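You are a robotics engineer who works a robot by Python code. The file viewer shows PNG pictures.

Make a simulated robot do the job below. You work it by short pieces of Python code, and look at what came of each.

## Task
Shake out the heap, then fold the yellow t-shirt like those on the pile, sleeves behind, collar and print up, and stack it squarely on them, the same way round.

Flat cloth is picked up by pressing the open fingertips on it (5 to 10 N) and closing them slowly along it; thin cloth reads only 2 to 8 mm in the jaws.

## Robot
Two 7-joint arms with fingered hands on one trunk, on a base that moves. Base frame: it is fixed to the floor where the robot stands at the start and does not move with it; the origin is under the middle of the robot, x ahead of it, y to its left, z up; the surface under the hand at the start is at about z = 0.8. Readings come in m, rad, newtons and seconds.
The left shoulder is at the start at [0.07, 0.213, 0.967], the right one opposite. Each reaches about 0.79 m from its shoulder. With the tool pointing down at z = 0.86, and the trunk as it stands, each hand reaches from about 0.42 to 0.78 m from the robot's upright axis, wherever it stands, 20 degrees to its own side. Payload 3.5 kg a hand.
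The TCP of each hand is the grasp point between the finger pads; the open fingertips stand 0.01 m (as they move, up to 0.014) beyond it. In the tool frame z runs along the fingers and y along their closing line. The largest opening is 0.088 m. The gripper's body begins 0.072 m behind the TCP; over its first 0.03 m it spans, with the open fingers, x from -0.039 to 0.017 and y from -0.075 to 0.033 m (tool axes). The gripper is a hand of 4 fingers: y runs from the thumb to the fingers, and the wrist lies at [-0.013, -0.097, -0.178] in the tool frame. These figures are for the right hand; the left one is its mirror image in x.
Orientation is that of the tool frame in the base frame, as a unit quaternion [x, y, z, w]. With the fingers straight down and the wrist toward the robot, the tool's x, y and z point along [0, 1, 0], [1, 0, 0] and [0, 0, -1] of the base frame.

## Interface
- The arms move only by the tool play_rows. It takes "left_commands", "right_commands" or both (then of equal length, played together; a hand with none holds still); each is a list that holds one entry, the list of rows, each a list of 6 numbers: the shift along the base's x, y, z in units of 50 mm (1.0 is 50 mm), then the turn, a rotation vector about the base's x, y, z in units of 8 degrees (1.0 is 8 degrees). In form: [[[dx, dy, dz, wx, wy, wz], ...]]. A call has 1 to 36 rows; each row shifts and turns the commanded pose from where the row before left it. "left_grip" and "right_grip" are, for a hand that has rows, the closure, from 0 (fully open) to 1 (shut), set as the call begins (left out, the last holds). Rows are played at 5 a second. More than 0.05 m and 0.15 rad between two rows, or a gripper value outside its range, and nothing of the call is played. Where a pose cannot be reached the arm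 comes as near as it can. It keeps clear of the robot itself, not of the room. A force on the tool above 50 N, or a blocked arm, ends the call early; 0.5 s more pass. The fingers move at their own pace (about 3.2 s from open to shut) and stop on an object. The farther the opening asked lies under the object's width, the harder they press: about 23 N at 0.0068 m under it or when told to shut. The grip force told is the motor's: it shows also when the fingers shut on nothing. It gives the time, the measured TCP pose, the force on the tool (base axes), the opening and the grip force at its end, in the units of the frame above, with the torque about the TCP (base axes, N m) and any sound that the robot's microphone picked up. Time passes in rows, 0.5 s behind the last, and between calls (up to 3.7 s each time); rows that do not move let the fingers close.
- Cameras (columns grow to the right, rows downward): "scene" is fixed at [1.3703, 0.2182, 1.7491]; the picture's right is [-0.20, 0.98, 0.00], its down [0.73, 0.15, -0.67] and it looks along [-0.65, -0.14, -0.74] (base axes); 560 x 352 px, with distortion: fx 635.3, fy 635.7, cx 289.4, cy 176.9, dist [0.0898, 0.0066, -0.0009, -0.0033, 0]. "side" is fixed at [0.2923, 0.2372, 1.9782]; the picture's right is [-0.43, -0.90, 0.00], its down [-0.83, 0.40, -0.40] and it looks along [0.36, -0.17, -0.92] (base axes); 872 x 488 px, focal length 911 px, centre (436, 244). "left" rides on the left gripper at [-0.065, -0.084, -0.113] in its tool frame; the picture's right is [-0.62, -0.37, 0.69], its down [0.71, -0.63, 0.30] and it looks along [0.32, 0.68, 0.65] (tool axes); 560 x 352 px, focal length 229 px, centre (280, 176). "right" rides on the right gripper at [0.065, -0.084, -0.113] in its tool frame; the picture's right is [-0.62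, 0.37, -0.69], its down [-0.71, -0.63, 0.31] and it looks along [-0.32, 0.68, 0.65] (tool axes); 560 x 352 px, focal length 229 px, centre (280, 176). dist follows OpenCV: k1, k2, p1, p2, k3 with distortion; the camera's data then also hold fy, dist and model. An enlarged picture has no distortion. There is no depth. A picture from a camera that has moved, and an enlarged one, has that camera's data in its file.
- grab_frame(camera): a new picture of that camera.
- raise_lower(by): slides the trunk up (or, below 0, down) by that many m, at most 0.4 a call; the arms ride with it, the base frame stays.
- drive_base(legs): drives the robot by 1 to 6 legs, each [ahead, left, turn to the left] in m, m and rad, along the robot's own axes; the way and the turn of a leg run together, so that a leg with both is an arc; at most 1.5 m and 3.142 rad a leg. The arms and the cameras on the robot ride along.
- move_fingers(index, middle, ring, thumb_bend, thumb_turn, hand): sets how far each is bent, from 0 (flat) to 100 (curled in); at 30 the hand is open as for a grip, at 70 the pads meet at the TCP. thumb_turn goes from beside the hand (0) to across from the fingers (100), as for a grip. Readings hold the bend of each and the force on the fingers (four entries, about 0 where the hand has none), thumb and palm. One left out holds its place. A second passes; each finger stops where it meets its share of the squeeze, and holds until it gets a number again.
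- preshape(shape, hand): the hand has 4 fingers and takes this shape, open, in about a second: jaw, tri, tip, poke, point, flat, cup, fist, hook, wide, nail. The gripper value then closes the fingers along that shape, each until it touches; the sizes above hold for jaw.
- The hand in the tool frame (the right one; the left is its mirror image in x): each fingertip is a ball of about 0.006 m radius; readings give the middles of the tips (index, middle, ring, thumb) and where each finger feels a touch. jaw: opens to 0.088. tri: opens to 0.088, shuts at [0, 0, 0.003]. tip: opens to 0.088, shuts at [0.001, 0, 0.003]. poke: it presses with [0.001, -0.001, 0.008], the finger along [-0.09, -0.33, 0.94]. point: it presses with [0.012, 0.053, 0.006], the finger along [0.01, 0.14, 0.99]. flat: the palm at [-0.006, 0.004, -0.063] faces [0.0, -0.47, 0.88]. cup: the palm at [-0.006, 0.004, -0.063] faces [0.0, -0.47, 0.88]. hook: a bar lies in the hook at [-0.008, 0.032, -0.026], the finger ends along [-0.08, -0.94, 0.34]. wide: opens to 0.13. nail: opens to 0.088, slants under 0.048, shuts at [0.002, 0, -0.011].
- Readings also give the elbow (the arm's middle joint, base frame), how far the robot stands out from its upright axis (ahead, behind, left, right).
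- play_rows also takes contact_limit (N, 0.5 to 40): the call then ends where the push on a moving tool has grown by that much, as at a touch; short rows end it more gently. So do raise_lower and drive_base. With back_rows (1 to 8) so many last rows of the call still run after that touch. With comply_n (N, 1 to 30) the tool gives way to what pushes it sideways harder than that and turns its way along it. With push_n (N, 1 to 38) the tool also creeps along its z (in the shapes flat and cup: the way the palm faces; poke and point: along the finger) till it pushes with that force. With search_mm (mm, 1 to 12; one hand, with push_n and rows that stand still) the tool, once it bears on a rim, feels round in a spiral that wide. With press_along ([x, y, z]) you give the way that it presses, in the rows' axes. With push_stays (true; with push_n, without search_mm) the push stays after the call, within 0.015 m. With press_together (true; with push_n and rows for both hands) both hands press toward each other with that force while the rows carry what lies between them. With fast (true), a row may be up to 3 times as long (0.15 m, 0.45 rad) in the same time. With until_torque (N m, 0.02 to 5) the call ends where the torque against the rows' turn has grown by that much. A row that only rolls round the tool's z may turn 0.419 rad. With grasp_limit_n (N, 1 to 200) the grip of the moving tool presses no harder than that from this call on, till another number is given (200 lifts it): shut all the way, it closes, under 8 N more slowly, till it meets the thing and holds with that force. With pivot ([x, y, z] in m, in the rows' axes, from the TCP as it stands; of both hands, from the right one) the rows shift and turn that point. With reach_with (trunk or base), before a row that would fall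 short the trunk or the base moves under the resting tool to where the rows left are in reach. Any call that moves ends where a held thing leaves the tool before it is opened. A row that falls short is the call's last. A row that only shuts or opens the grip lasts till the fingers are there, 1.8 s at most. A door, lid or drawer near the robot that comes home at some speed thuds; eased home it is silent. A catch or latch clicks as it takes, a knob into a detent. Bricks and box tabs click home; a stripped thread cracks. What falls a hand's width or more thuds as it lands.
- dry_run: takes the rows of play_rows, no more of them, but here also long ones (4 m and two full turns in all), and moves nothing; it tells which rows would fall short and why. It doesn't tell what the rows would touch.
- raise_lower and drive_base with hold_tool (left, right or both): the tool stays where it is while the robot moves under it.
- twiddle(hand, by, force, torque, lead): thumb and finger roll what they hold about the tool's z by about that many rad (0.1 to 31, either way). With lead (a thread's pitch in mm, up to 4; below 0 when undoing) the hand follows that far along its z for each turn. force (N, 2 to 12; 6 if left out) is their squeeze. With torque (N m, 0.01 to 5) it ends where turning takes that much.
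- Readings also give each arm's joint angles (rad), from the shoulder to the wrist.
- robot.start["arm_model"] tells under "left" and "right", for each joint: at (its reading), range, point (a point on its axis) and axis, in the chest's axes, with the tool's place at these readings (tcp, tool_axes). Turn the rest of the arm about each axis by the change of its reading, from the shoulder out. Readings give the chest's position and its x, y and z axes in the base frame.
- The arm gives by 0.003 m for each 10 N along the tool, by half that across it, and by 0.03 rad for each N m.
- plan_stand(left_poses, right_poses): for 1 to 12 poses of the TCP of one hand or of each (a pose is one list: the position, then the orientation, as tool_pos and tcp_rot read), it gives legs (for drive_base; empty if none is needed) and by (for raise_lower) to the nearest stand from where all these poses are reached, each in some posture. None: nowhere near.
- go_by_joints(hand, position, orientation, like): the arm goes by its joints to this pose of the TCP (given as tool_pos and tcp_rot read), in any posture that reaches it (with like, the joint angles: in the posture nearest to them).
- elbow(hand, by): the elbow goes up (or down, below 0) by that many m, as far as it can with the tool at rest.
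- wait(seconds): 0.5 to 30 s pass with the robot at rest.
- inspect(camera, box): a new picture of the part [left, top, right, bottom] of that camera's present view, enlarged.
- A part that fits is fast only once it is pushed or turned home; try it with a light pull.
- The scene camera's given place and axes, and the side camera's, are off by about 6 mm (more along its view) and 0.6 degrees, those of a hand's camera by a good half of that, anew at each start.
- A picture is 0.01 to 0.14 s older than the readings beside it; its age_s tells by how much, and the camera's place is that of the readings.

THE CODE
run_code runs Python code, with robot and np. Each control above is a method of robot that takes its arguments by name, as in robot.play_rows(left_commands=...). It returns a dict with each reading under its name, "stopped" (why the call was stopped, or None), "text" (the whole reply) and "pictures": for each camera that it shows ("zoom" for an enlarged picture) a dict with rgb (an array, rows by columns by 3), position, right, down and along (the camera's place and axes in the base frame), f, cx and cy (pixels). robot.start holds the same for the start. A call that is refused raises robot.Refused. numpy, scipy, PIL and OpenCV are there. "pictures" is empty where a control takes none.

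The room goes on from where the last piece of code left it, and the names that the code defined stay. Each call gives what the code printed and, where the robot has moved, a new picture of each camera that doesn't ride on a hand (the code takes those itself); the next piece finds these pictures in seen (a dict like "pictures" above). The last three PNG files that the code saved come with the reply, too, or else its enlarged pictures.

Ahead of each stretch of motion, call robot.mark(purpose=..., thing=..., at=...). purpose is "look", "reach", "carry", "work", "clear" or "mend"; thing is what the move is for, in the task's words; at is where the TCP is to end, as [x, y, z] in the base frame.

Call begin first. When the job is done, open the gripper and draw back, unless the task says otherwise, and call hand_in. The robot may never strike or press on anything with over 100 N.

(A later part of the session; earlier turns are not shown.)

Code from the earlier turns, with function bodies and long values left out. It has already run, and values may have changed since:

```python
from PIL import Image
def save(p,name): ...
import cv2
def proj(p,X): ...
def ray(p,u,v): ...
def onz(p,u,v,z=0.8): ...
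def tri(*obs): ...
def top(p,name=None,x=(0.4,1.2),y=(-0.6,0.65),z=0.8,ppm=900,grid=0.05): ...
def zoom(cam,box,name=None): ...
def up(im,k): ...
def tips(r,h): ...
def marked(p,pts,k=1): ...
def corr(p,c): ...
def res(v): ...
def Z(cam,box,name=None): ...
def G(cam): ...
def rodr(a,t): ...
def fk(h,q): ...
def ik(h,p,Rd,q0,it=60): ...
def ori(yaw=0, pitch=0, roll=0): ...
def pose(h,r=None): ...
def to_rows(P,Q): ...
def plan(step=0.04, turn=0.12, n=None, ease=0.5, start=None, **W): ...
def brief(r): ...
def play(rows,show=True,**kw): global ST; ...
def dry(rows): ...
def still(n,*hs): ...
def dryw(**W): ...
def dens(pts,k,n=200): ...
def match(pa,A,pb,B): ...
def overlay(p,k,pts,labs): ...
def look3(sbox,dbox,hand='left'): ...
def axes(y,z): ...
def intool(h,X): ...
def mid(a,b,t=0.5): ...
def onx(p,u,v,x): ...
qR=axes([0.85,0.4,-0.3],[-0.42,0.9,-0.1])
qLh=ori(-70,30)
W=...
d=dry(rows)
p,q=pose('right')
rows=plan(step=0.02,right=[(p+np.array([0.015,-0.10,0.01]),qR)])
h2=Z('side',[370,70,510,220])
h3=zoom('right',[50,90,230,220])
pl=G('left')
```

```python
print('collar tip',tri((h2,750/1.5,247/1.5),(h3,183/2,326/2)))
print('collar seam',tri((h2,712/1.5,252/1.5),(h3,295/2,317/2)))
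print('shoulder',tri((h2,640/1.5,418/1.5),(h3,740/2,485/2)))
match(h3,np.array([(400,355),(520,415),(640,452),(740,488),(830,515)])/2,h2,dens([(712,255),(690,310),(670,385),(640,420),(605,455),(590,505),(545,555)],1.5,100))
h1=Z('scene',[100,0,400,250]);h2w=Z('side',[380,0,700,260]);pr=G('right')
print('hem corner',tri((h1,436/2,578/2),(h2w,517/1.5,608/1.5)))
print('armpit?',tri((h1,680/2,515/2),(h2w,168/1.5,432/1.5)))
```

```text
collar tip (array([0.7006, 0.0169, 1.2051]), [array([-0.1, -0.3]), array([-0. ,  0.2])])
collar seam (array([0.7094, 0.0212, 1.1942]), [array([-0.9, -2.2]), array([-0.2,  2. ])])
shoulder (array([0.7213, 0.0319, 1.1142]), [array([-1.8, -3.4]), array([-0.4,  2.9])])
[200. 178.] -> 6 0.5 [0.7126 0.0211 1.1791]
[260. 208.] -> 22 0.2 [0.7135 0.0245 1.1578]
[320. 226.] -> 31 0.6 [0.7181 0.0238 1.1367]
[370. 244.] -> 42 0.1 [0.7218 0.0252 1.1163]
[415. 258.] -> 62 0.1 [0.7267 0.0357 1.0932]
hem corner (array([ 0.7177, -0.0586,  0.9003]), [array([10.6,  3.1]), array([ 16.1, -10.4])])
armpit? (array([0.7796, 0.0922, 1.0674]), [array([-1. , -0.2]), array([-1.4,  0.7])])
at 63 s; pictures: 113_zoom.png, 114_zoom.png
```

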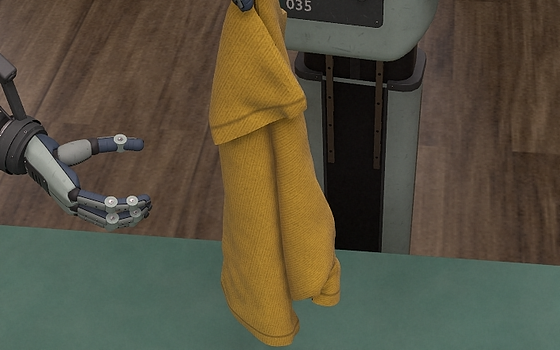

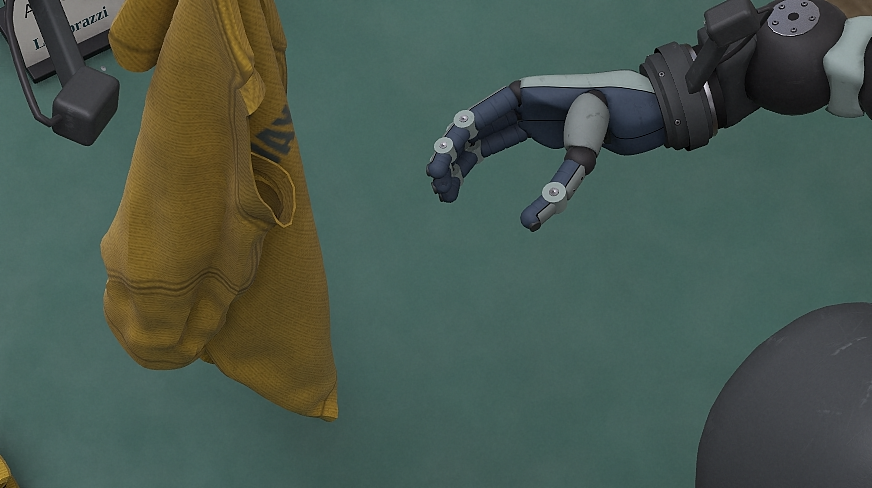

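```python
qR=axes([1,0.05,-0.1],[-0.05,1,-0.08])
rows=plan(step=0.02,turn=0.09,left=[([0.775,0.015,1.37],ori(-22,30))],right=[([0.718,-0.115,1.115],qR)])
d=dry(rows)
if 'every row' in d['text']:
    robot.mark(purpose='reach',thing='yellow t-shirt, right shoulder',at=[0.73,-0.005,1.115])
    play(rows,right_grip=0.5)
    ST=robot.wait(seconds=1.5)
    h1=Z('scene',[110,40,310,200]);Image.fromarray(marked(h1,tips(ST,'right'),2)).save('a.png')
    h2=Z('side',[400,50,600,210]);Image.fromarray(marked(h2,tips(ST,'right'),1.5)).save('b.png')
    h3=zoom('right',[80,80,320,280]);Image.fromarray(cv2.convertScaleAbs(up(h3['rgb'],2),alpha=1.4)).save('c.png')
```

```text
DRY 11 every row is in reach
left fingertips at the last pose, as now bent (base frame): [[0.776, 0.009, 1.369], [0.78, 0.024, 1.367], [0.782, 0.038, 1.368], [0.773, 0.019, 1.366]]
right fingertips at the last pose, as now bent (base frame): [[0.754, -0.109, 1.117], [0.753, -0.111, 1.103], [0.751, -0.115, 1.089], [0.683, -0.113, 1.118]]
t 66.3 stopped=None base=[0.2658, -0.003, -0.009] chest z=1.176
 left p=[0.7747, 0.0147, 1.3694] yaw,pitch,roll=[-22.  30.  -0.] F=[-0.4, 0.2, -0.3] w=0.0 gf=23.3 ff=[0.0, 0.0, 0.0, 0.0, 0.1, 0.0] q=[ 2.74  0.42  1.28  1.66  0.96 -0.12 -0.47]
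 right p=[0.718, -0.1152, 1.115] yaw,pitch,roll=[-49. -52.  83.] F=[0.0, -0.1, 0.2] w=0.0441 gf=0.1 ff=[0.0, 0.1, 0.0, 0.0, 0.0, 0.0] q=[ 1.73  1.38  1.21  2.25 -0.05 -0.12 -0.09]
  left joints allow a turn about the tool's z of: [2.094, -1.222] | right joints allow a turn about the tool's z of: [3.84, -2.094]
at 68 s; pictures: scene, side, a.png, b.png, c.png
```

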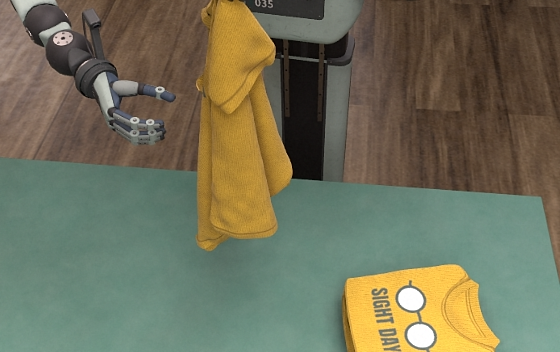

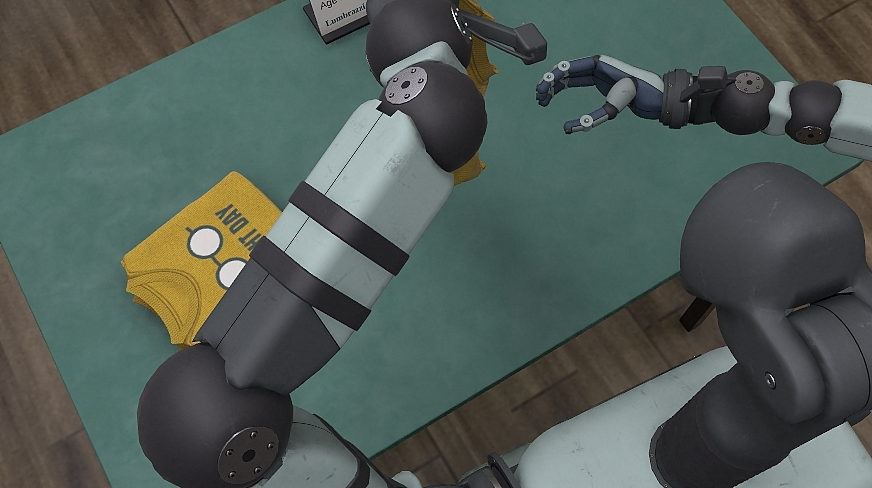

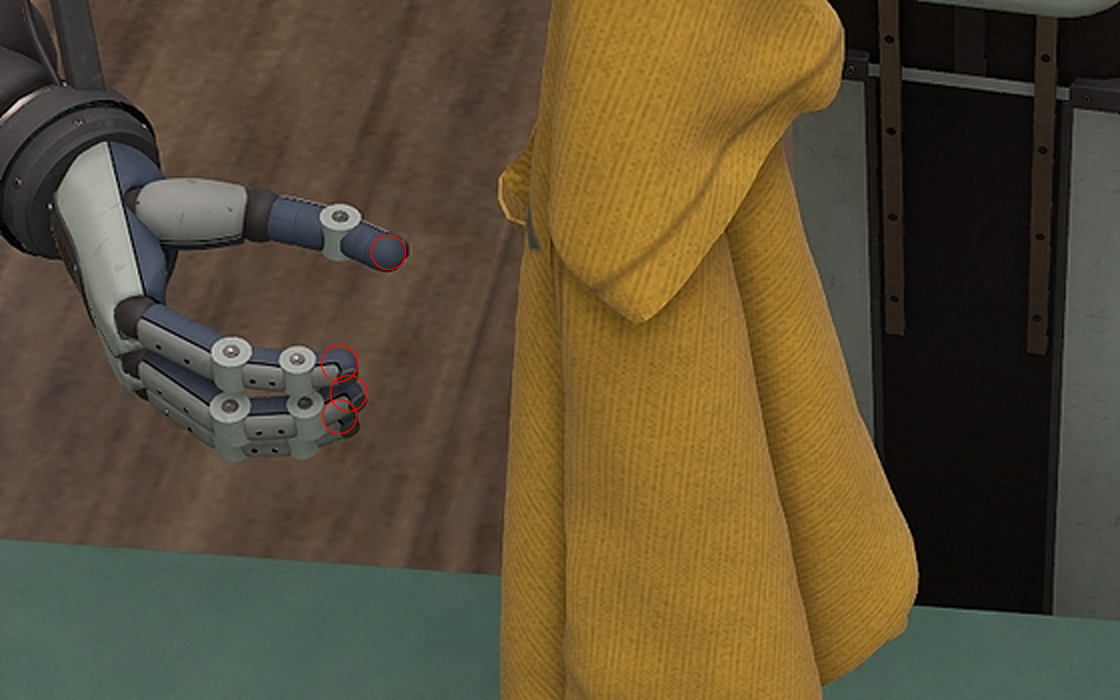

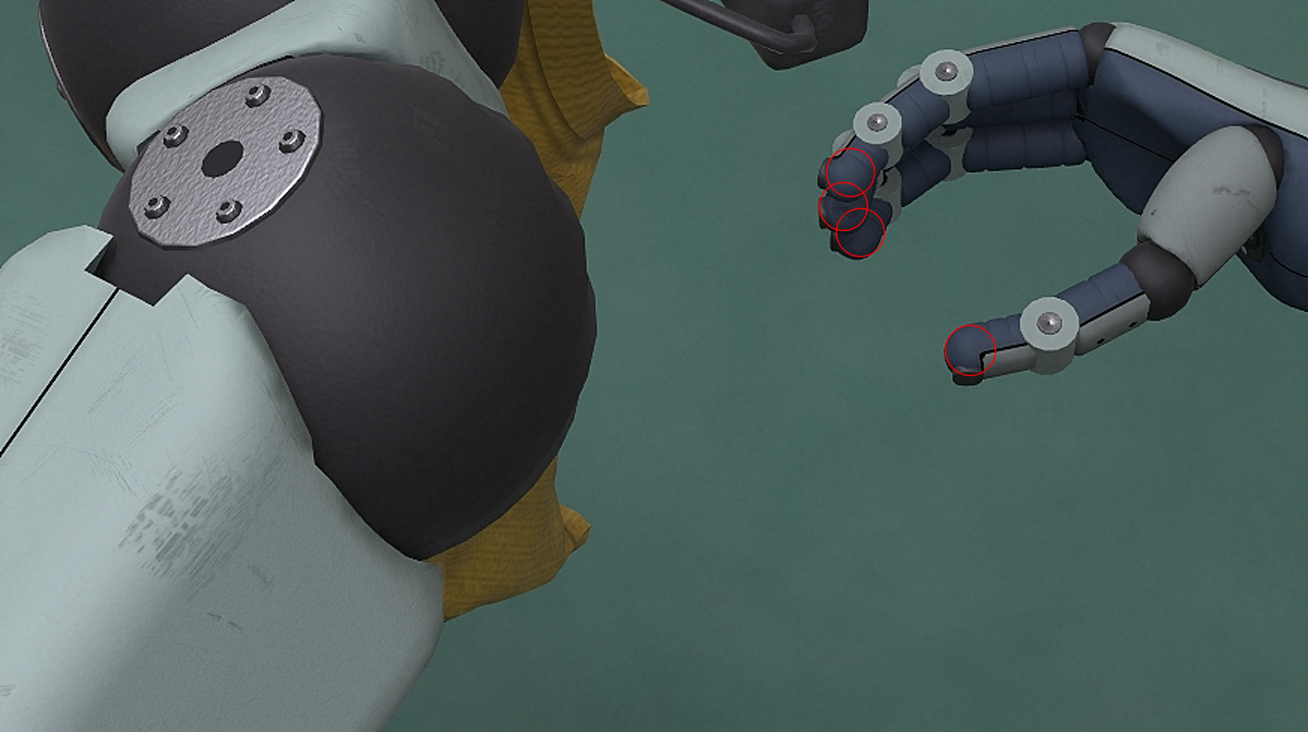

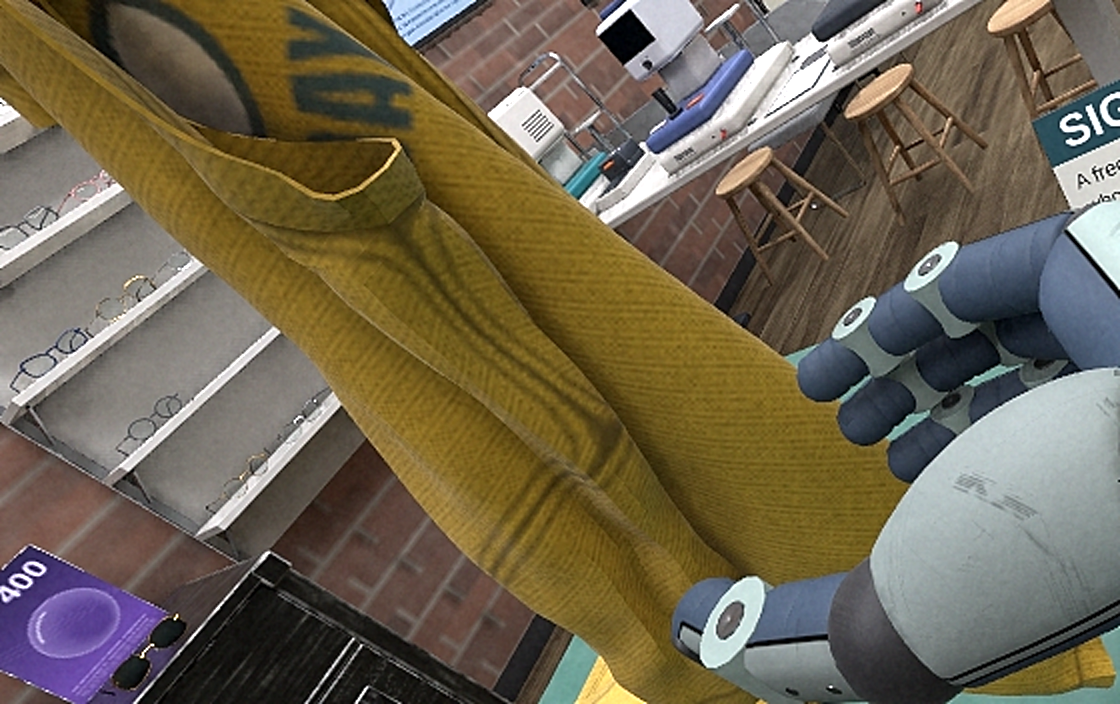

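```python
X,e=tri((h2,648/1.5,97/1.5),(h3,345/2,200/2),(h1,503/2,190/2));print('collar tip',X,e)
Xs,e=tri((h2,603/1.5,135/1.5),(h3,375/2,226/2));print('collar seam',Xs,e)
d=ray(h3,592/2,455/2)
for t in np.arange(0.18,0.27,0.01):
    Y=h3['position']+t*d;print(Y,np.round(np.linalg.norm(Y-Xs),4))
print('cam',h3['position'])
for nm,(u,v) in dict(inner_edge=(625,435),ridge=(565,470),outer=(490,565),tube_far=(760,335)).items():
    d=ray(h3,u/2,v/2);print(nm,[np.round(h3['position']+d*(y-h3['position'][1])/d[1],3) for y in(-0.03,-0.01,0.01)])
pl=G('left');Image.fromarray(up(pl['rgb'],2)).save('c.png')
```

```text
collar tip [ 0.7384 -0.0447  1.2015] [array([-2.1, -1.4]), array([14.1,  1.7]), array([ 2.4, -8.5])]
collar seam [ 0.7378 -0.0344  1.1968] [array([ 0.2, -6.3]), array([-0.8,  4.4])]
[ 0.7146 -0.0708  1.1381] 0.0729
[ 0.7184 -0.0622  1.1348] 0.0707
[ 0.7222 -0.0536  1.1315] 0.0699
[ 0.726  -0.0449  1.1282] 0.0705
[ 0.7298 -0.0363  1.1248] 0.0725
[ 0.7337 -0.0277  1.1215] 0.0757
[ 0.7375 -0.019   1.1182] 0.0801
[ 0.7413 -0.0104  1.1149] 0.0854
[ 0.7451 -0.0018  1.1116] 0.0916
[0.7489 0.0069 1.1083] 0.0983
cam [ 0.646  -0.2262  1.1977]
inner_edge [array([ 0.743, -0.03 ,  1.118]), array([ 0.753, -0.01 ,  1.11 ]), array([0.763, 0.01 , 1.101])]
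ridge [array([ 0.725, -0.03 ,  1.126]), array([ 0.733, -0.01 ,  1.119]), array([0.741, 0.01 , 1.112])]
outer [array([ 0.696, -0.03 ,  1.128]), array([ 0.701, -0.01 ,  1.121]), array([0.706, 0.01 , 1.114])]
tube_far [array([ 0.802, -0.03 ,  1.097]), array([ 0.818, -0.01 ,  1.087]), array([0.834, 0.01 , 1.076])]
at 68 s; pictures: c.png
```

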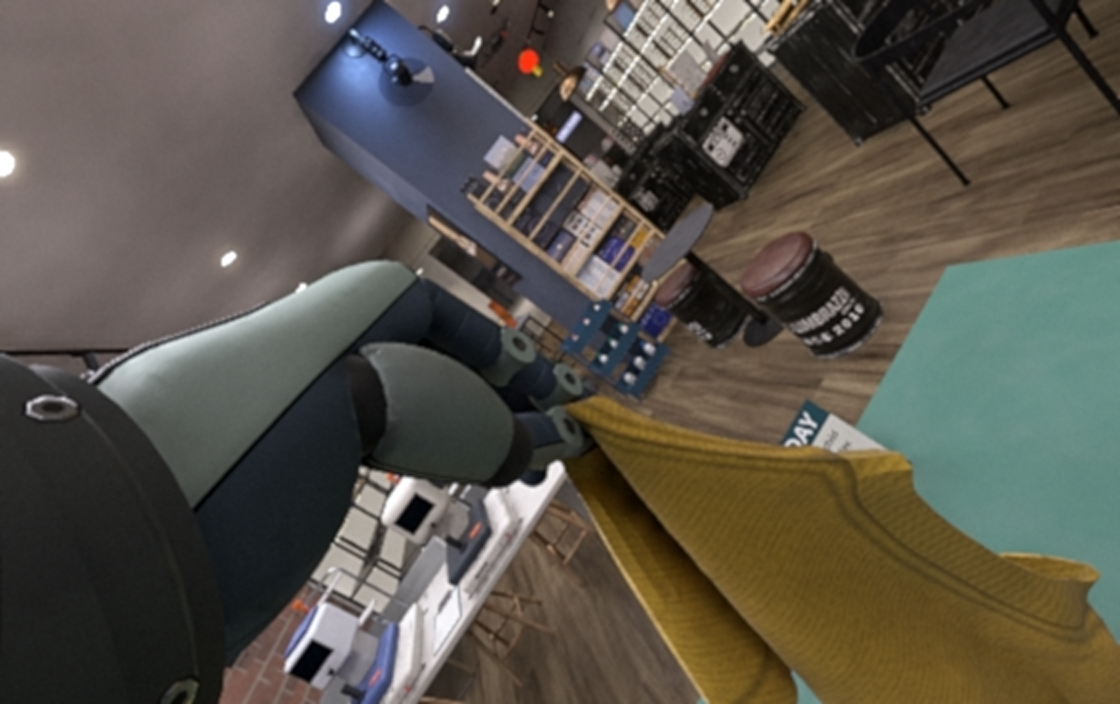

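```python
qR=axes([1,-0.1,-0.08],[0.1,1,-0.08])
rows=plan(step=0.014,turn=0.08,right=[([0.728,-0.06,1.117],qR),([0.735,-0.005,1.114],qR)])
d=dry(rows)
if 'every row' in d['text']:
    play(rows,right_grip=0.56)
    h1=Z('scene',[150,60,290,180]);Image.fromarray(marked(h1,tips(ST,'right'),2)).save('a.png')
    h2=Z('side',[440,50,600,190]);Image.fromarray(marked(h2,tips(ST,'right'),1.5)).save('b.png')
    h3=zoom('right',[160,120,360,300]);Image.fromarray(cv2.convertScaleAbs(up(h3['rgb'],2),alpha=1.4)).save('c.png')
```

```text
DRY 10 every row is in reach
right fingertips at the last pose, as now bent (base frame): [[0.764, -0.004, 1.116], [0.764, -0.004, 1.102], [0.761, -0.009, 1.089], [0.707, 0.002, 1.116]]
t 70.2 stopped=None base=[0.2658, -0.003, -0.009] chest z=1.176
 left p=[0.7749, 0.0161, 1.3698] yaw,pitch,roll=[-22.  30.   0.] F=[0.0, 0.3, -0.3] w=0.0 gf=23.1 ff=[0.1, 0.0, 0.0, 0.0, 0.0, 0.1] q=[ 2.75  0.42  1.28  1.66  0.96 -0.12 -0.47]
 right p=[0.7356, -0.0039, 1.1138] yaw,pitch,roll=[-51. -45.  83.] F=[-0.1, -0.3, 0.4] w=0.038 gf=0.0 ff=[0.1, 0.1, 0.0, 0.1, 0.1, 0.0] q=[ 1.64  0.98  1.26  2.32 -0.17  0.5  -0.09]
  right joints allow a turn about the tool's z of: [3.84, -3.84]
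at 71 s; pictures: scene, side, a.png, b.png, c.png
```

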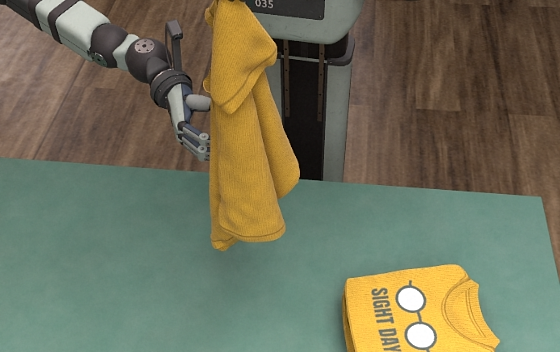

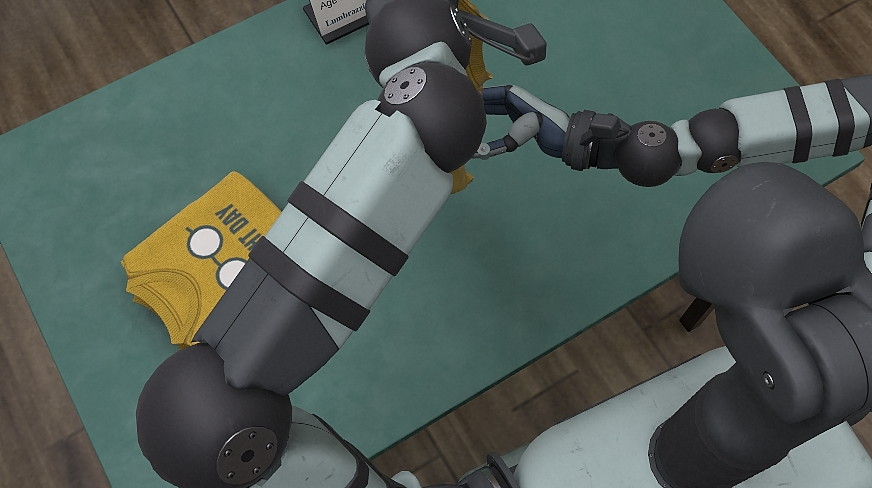

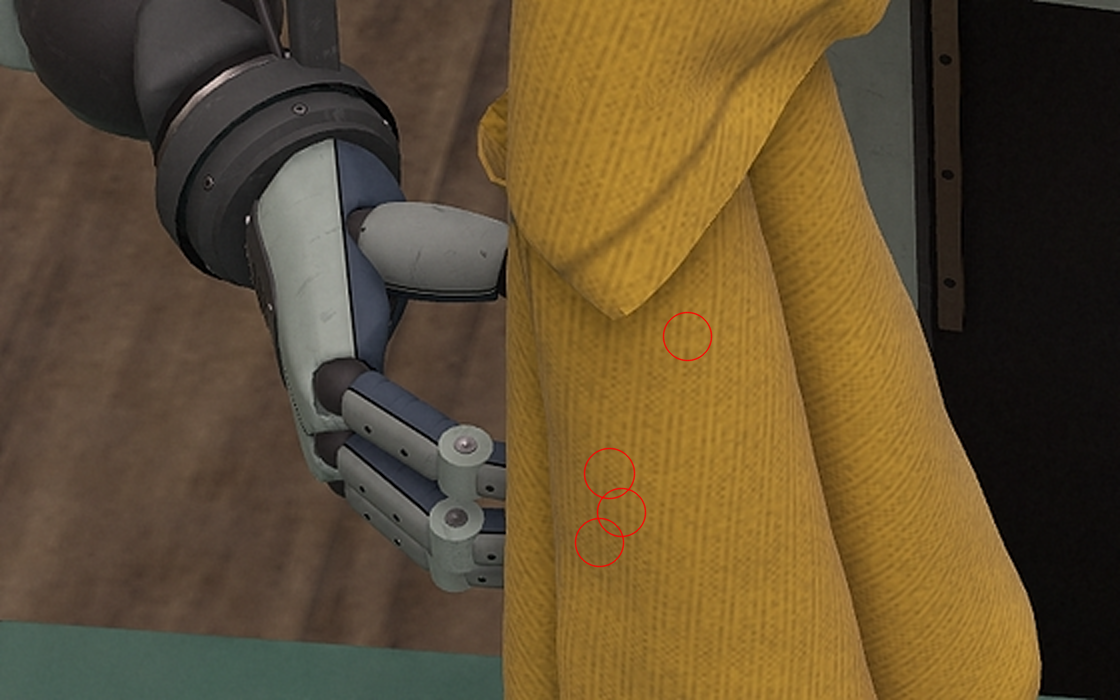

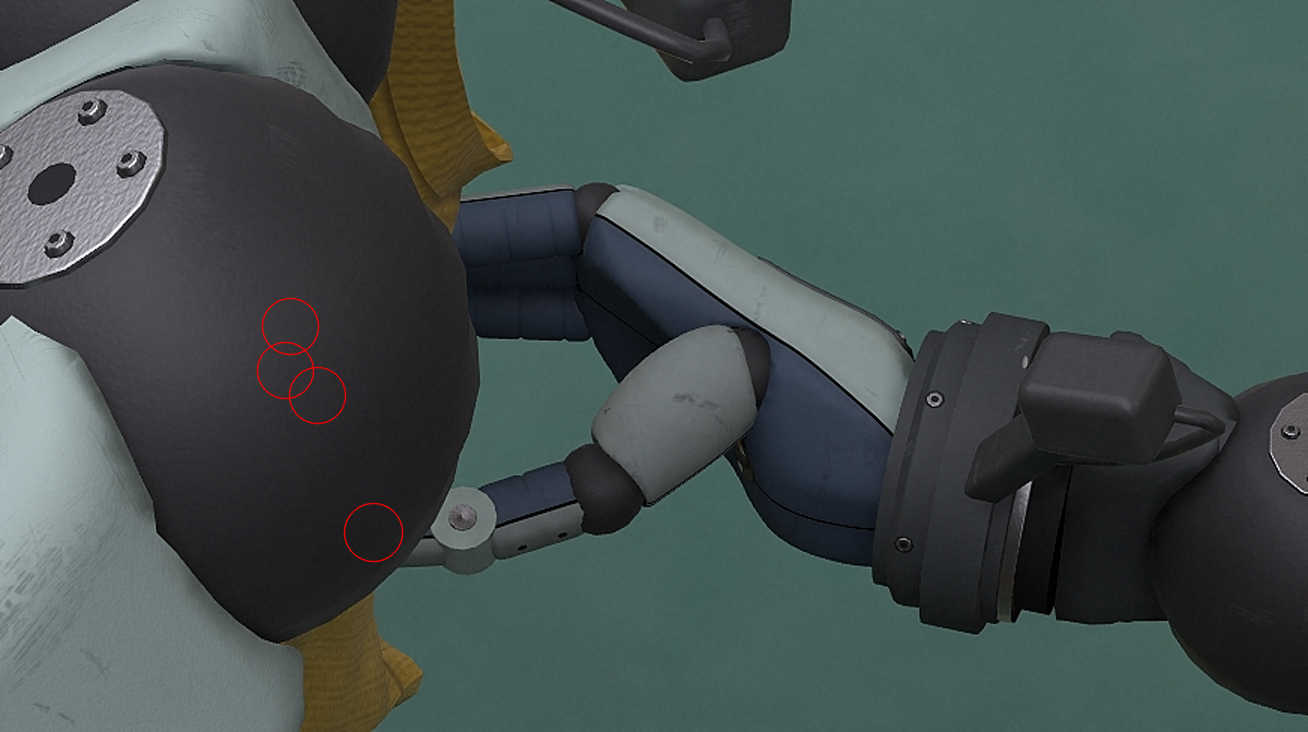

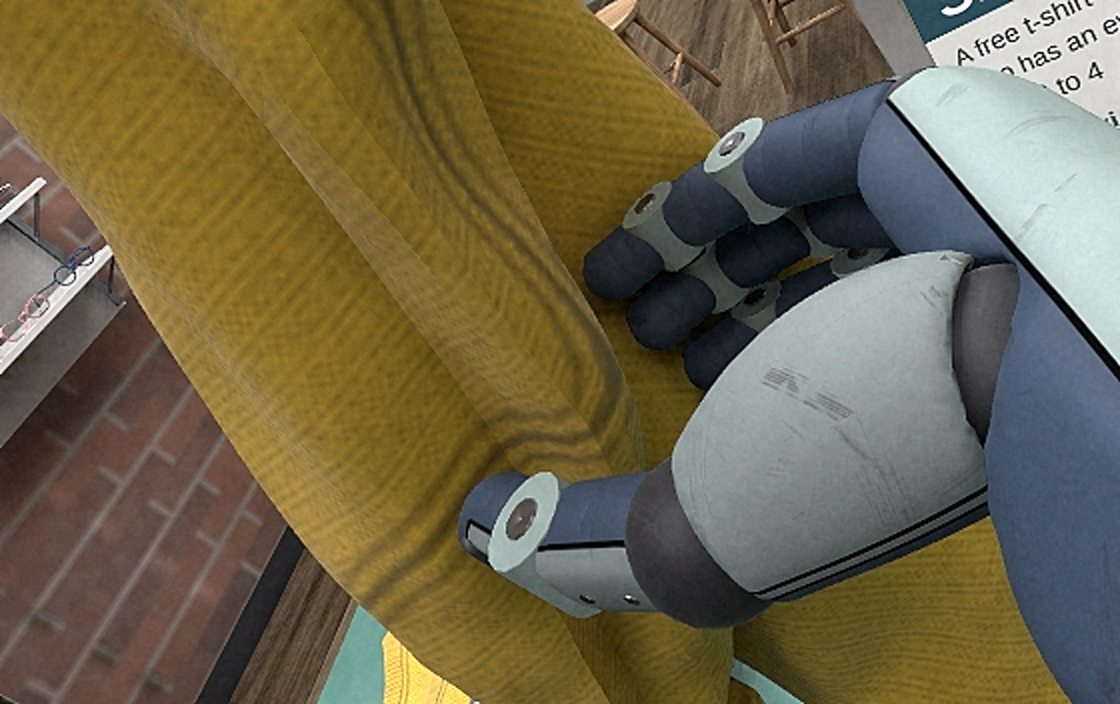

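```python
X2,e=tri((h2,512/1.5,155/1.5),(h1,480/2,135/2));print('collar tip now',X2,e)
d=ray(h3,615/2,425/2)
for t in np.arange(0.13,0.18,0.005):
    Y=h3['position']+t*d;print(Y,intool('right',Y))
print(ST['right_fingertips'])
```

```text
collar tip now [ 0.7348 -0.0366  1.1945] [array([-2.8,  1.9]), array([-2.1, -0.7])]
[ 0.7166 -0.0211  1.1237] [ 0.0069 -0.0178 -0.0198]
[ 0.7193 -0.018   1.1209] [ 0.0046 -0.0152 -0.0162]
[ 0.7221 -0.0148  1.1181] [ 0.0023 -0.0126 -0.0125]
[ 0.7248 -0.0117  1.1153] [-0.     -0.01   -0.0089]
[ 0.7275 -0.0086  1.1126] [-0.0023 -0.0075 -0.0053]
[ 0.7302 -0.0054  1.1098] [-0.0046 -0.0049 -0.0017]
[ 0.7329 -0.0023  1.107 ] [-0.0069 -0.0023  0.0019]
[0.7356 0.0009 1.1042] [-0.0092  0.0003  0.0055]
[0.7383 0.004  1.1014] [-0.0115  0.0029  0.0091]
[0.741  0.0071 1.0986] [-0.0138  0.0055  0.0127]
[[0.0053, 0.0252, 0.0024], [-0.0091, 0.0248, 0.0051], [-0.0228, 0.0253, -0.001], [0.0004, -0.0263, 0.0032]]
at 71 s; pictures: none, as the robot has not moved
```

```python
p,q=pose('right')
rows=plan(n=4,ease=0,right=[(p+q.apply([-0.002,-0.005,0.013]),qR)]);rows['right']=[[0.]*6]*2+rows['right']
play(rows,right_grip=0.73)
h1=Z('scene',[150,60,290,180]);Image.fromarray(marked(h1,tips(ST,'right'),2)).save('a.png')
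h2=Z('side',[440,50,600,190]);Image.fromarray(marked(h2,tips(ST,'right'),1.5)).save('b.png')
h3=zoom('right',[160,120,360,300]);Image.fromarray(cv2.convertScaleAbs(up(h3['rgb'],2),alpha=1.4)).save('c.png')
```

```text
t 73.5 stopped=stopped in row 6 (right hand): the held thing left the tool; the commanded pose is now the measured one base=[0.2658, -0.003, -0.009] chest z=1.176
 left p=[0.7749, 0.0162, 1.3698] yaw,pitch,roll=[-22.  30.   0.] F=[0.1, 0.1, -0.2] w=0.0 gf=23.2 ff=[0.0, 0.0, 0.1, 0.0, 0.0, 0.1] q=[ 2.75  0.42  1.28  1.66  0.96 -0.12 -0.47]
 right p=[0.7325, 0.0073, 1.1114] yaw,pitch,roll=[-52. -45.  83.] F=[-0.2, -0.5, 0.3] w=0.022 gf=0.0 ff=[0.0, 0.0, 0.0, 0.1, 0.0, 0.0] q=[ 1.62  0.94  1.26  2.32 -0.18  0.54 -0.1 ]
  right joints allow a turn about the tool's z of: [3.84, -3.84] | stopped in row 6 (right hand): the held thing left the tool; the commanded pose is now the measured one
at 74 s; pictures: scene, side, a.png, b.png, c.png
```

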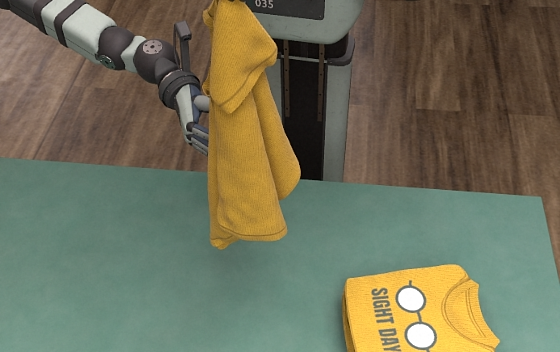

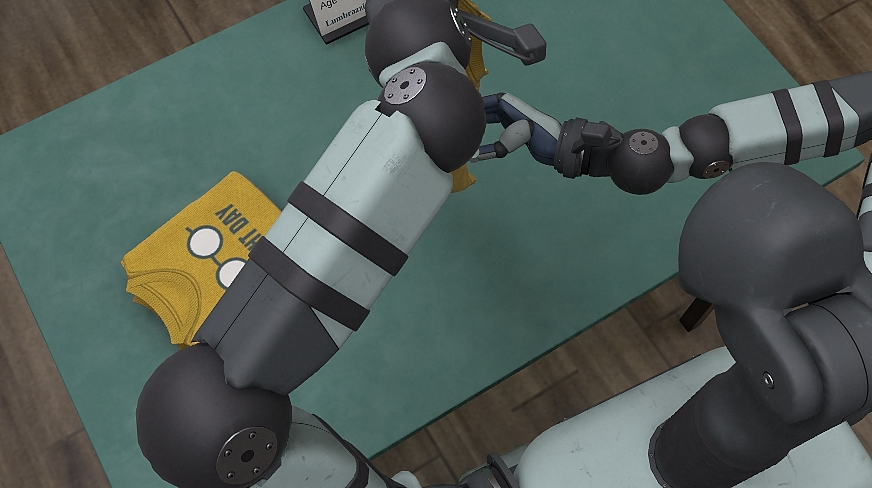

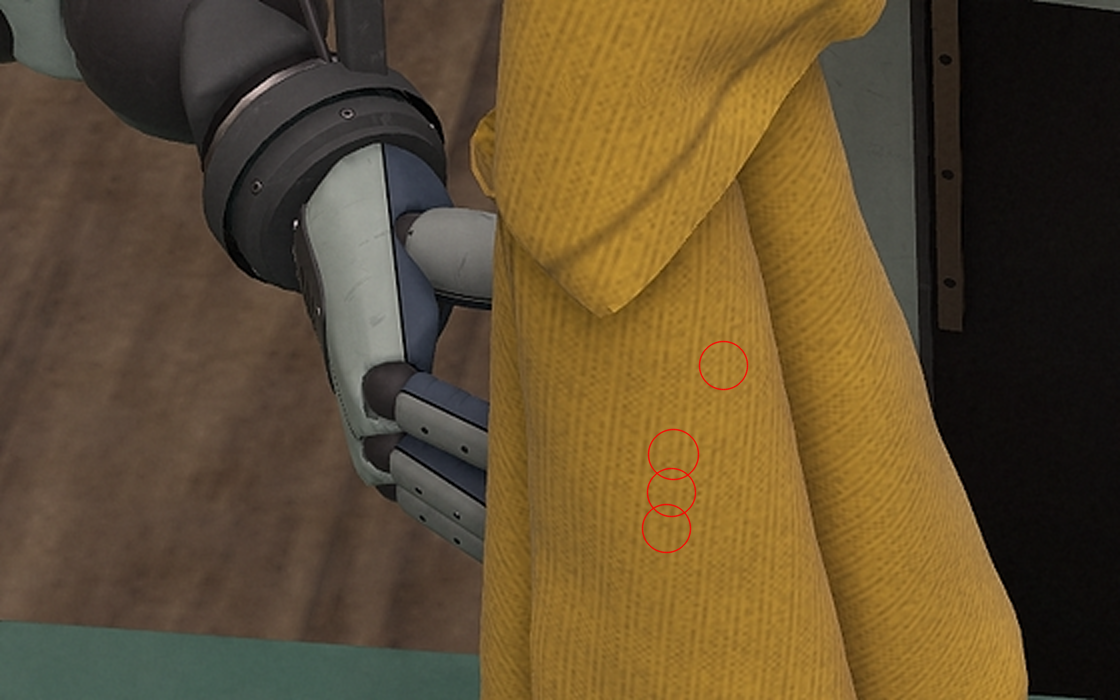

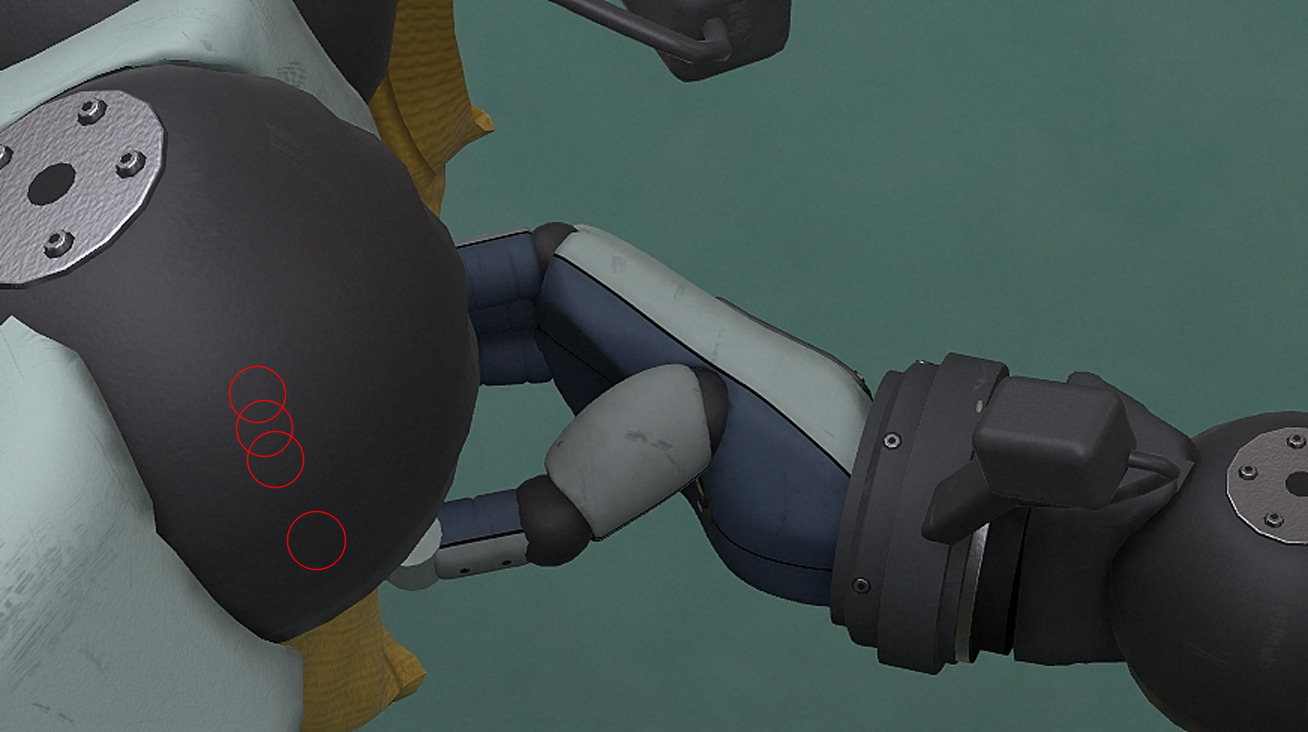

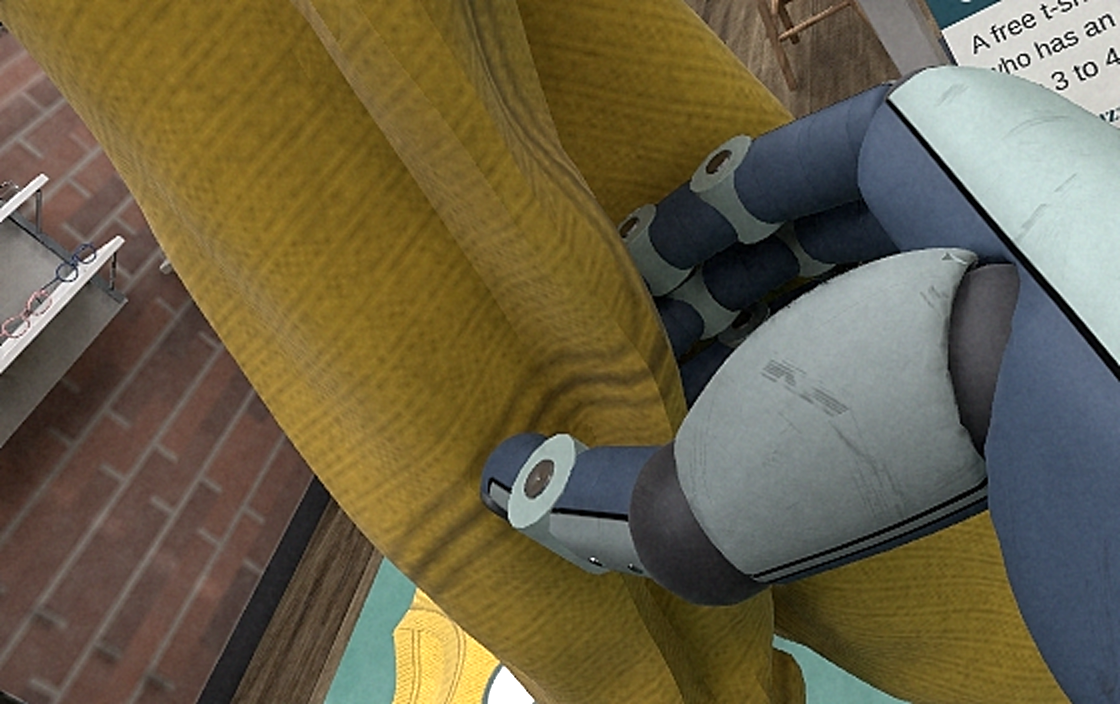

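```python
p,q=pose('right')
rows=plan(n=2,ease=0,right=[(p+q.apply([0.0,0.0,0.003]),qR)]);rows['right']+=[[0.]*6]*4
play(rows,right_grip=1.0)
print(ST['right_fingertips'])
h3=zoom('right',[160,120,360,300]);Image.fromarray(cv2.convertScaleAbs(up(h3['rgb'],2),alpha=1.4)).save('c.png')
```

```text
t 76.8 stopped=None base=[0.2658, -0.003, -0.009] chest z=1.176
 left p=[0.7748, 0.0161, 1.3698] yaw,pitch,roll=[-22.  30.   0.] F=[-0.2, 0.5, -0.3] w=0.0 gf=23.0 ff=[0.1, 0.1, 0.1, 0.1, 0.1, 0.1] q=[ 2.75  0.42  1.28  1.66  0.96 -0.12 -0.47]
 right p=[0.7324, 0.0106, 1.1117] yaw,pitch,roll=[-51. -45.  83.] F=[-0.1, -0.4, 0.4] w=0.0 gf=23.1 ff=[0.0, 0.0, 0.0, 0.0, 0.1, 0.0] q=[ 1.62  0.93  1.26  2.32 -0.19  0.55 -0.1 ]
  right joints allow a turn about the tool's z of: [3.84, -3.84]
[[0.005, 0.002, 0.0036], [-0.0089, 0.0041, 0.0038], [-0.0234, -0.0014, 0.0004], [0.0001, -0.0082, 0.0039]]
at 77 s; pictures: scene, side, c.png
```

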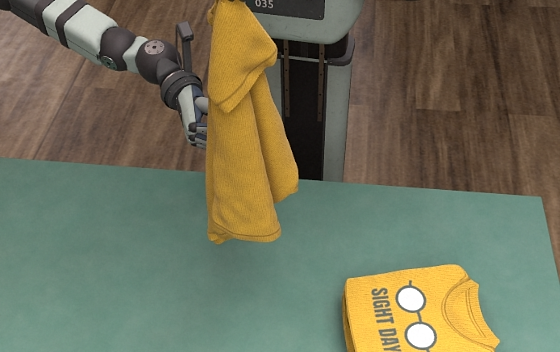

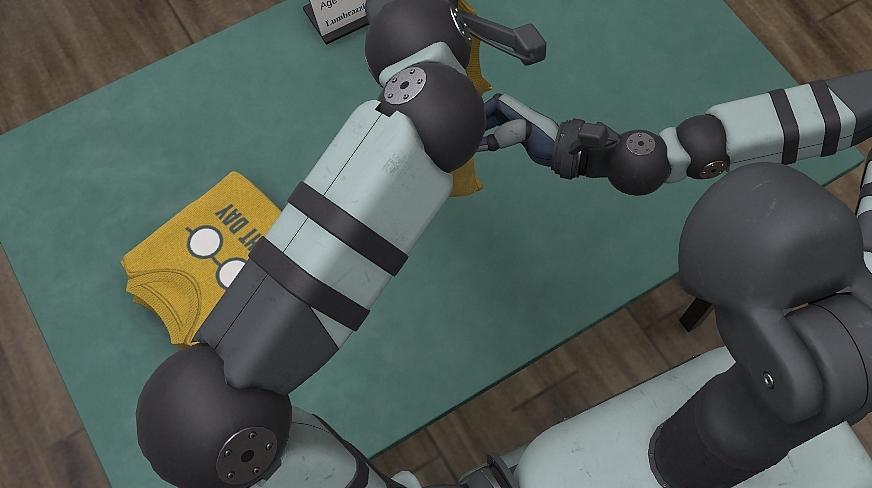

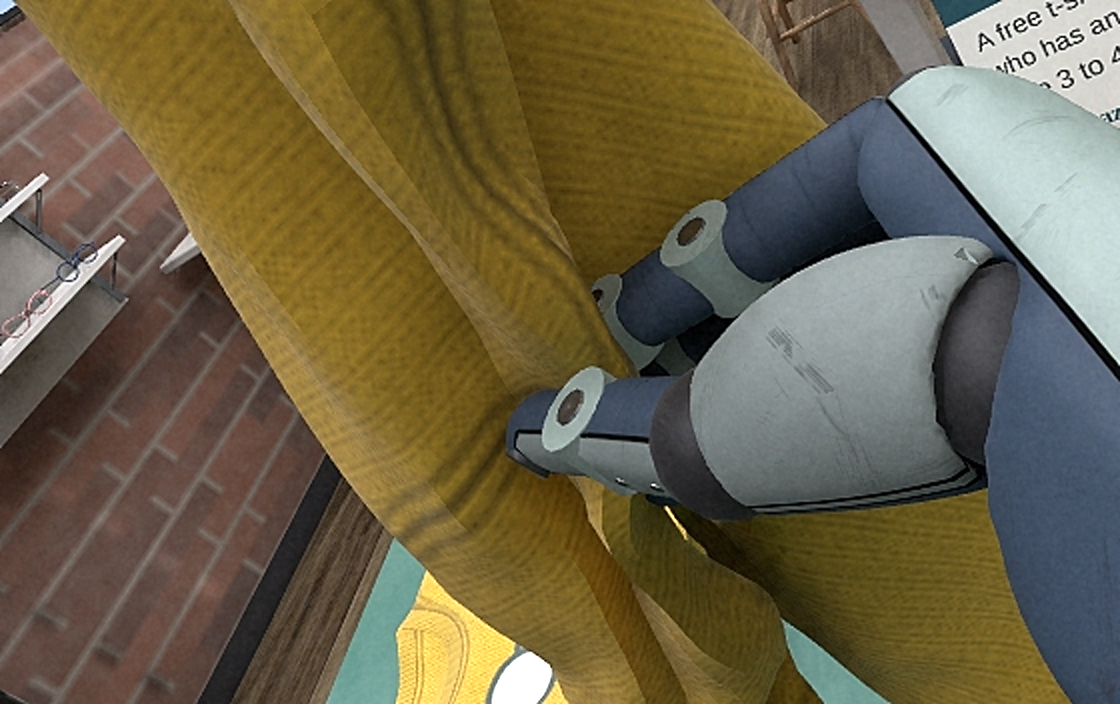

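```python
robot.mark(purpose='work',thing='shake out the yellow t-shirt',at=[0.76,-0.17,1.29])
qR2=ori(8,15);qL2=ori(-8,15)
W=dict(left=[([0.768,0.07,1.345],mid(pose('left')[1],qL2)),([0.76,0.10,1.29],qL2)],right=[([0.745,-0.11,1.18],mid(pose('right')[1],qR2)),([0.76,-0.17,1.29],qR2)])
rows=plan(step=0.025,turn=0.09,**W)
d=dry(rows)
if 'every row' in d['text']:
    play(rows)
    a=Z('scene',[20,0,400,260]);Image.fromarray(up(a['rgb'],2)).save('a.png')
    pr=G('right');pl=G('left');Image.fromarray(np.vstack([up(pr['rgb'],2),up(pl['rgb'],2)])).save('b.png')
```

```text
DRY 20 every row is in reach
left fingertips at the last pose, as now bent (base frame): [[0.763, 0.093, 1.287], [0.763, 0.11, 1.286], [0.762, 0.123, 1.288], [0.758, 0.101, 1.287]]
right fingertips at the last pose, as now bent (base frame): [[0.763, -0.165, 1.287], [0.766, -0.179, 1.287], [0.763, -0.193, 1.29], [0.753, -0.171, 1.284]]
t 81.5 stopped=None base=[0.2658, -0.003, -0.009] chest z=1.177
 left p=[0.7602, 0.1006, 1.2899] yaw,pitch,roll=[-8. 15.  0.] F=[0.0, -0.2, -0.1] w=0.0 gf=22.9 ff=[0.1, 0.0, 0.1, 0.0, 0.1, 0.1] q=[ 2.77  0.49  1.17  1.8   1.16 -0.22 -0.35]
 right p=[0.7602, -0.1695, 1.2895] yaw,pitch,roll=[ 8. 15.  0.] F=[0.0, 0.4, -0.2] w=0.0 gf=22.8 ff=[0.0, 0.0, 0.0, 0.1, 0.0, 0.0] q=[ 2.69  0.7   1.29  1.81  1.29 -0.18 -0.54]
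  left joints allow a turn about the tool's z of: [2.618, -1.222] | right joints allow a turn about the tool's z of: [1.571, -2.443]
at 82 s; pictures: scene, side, a.png, b.png
```

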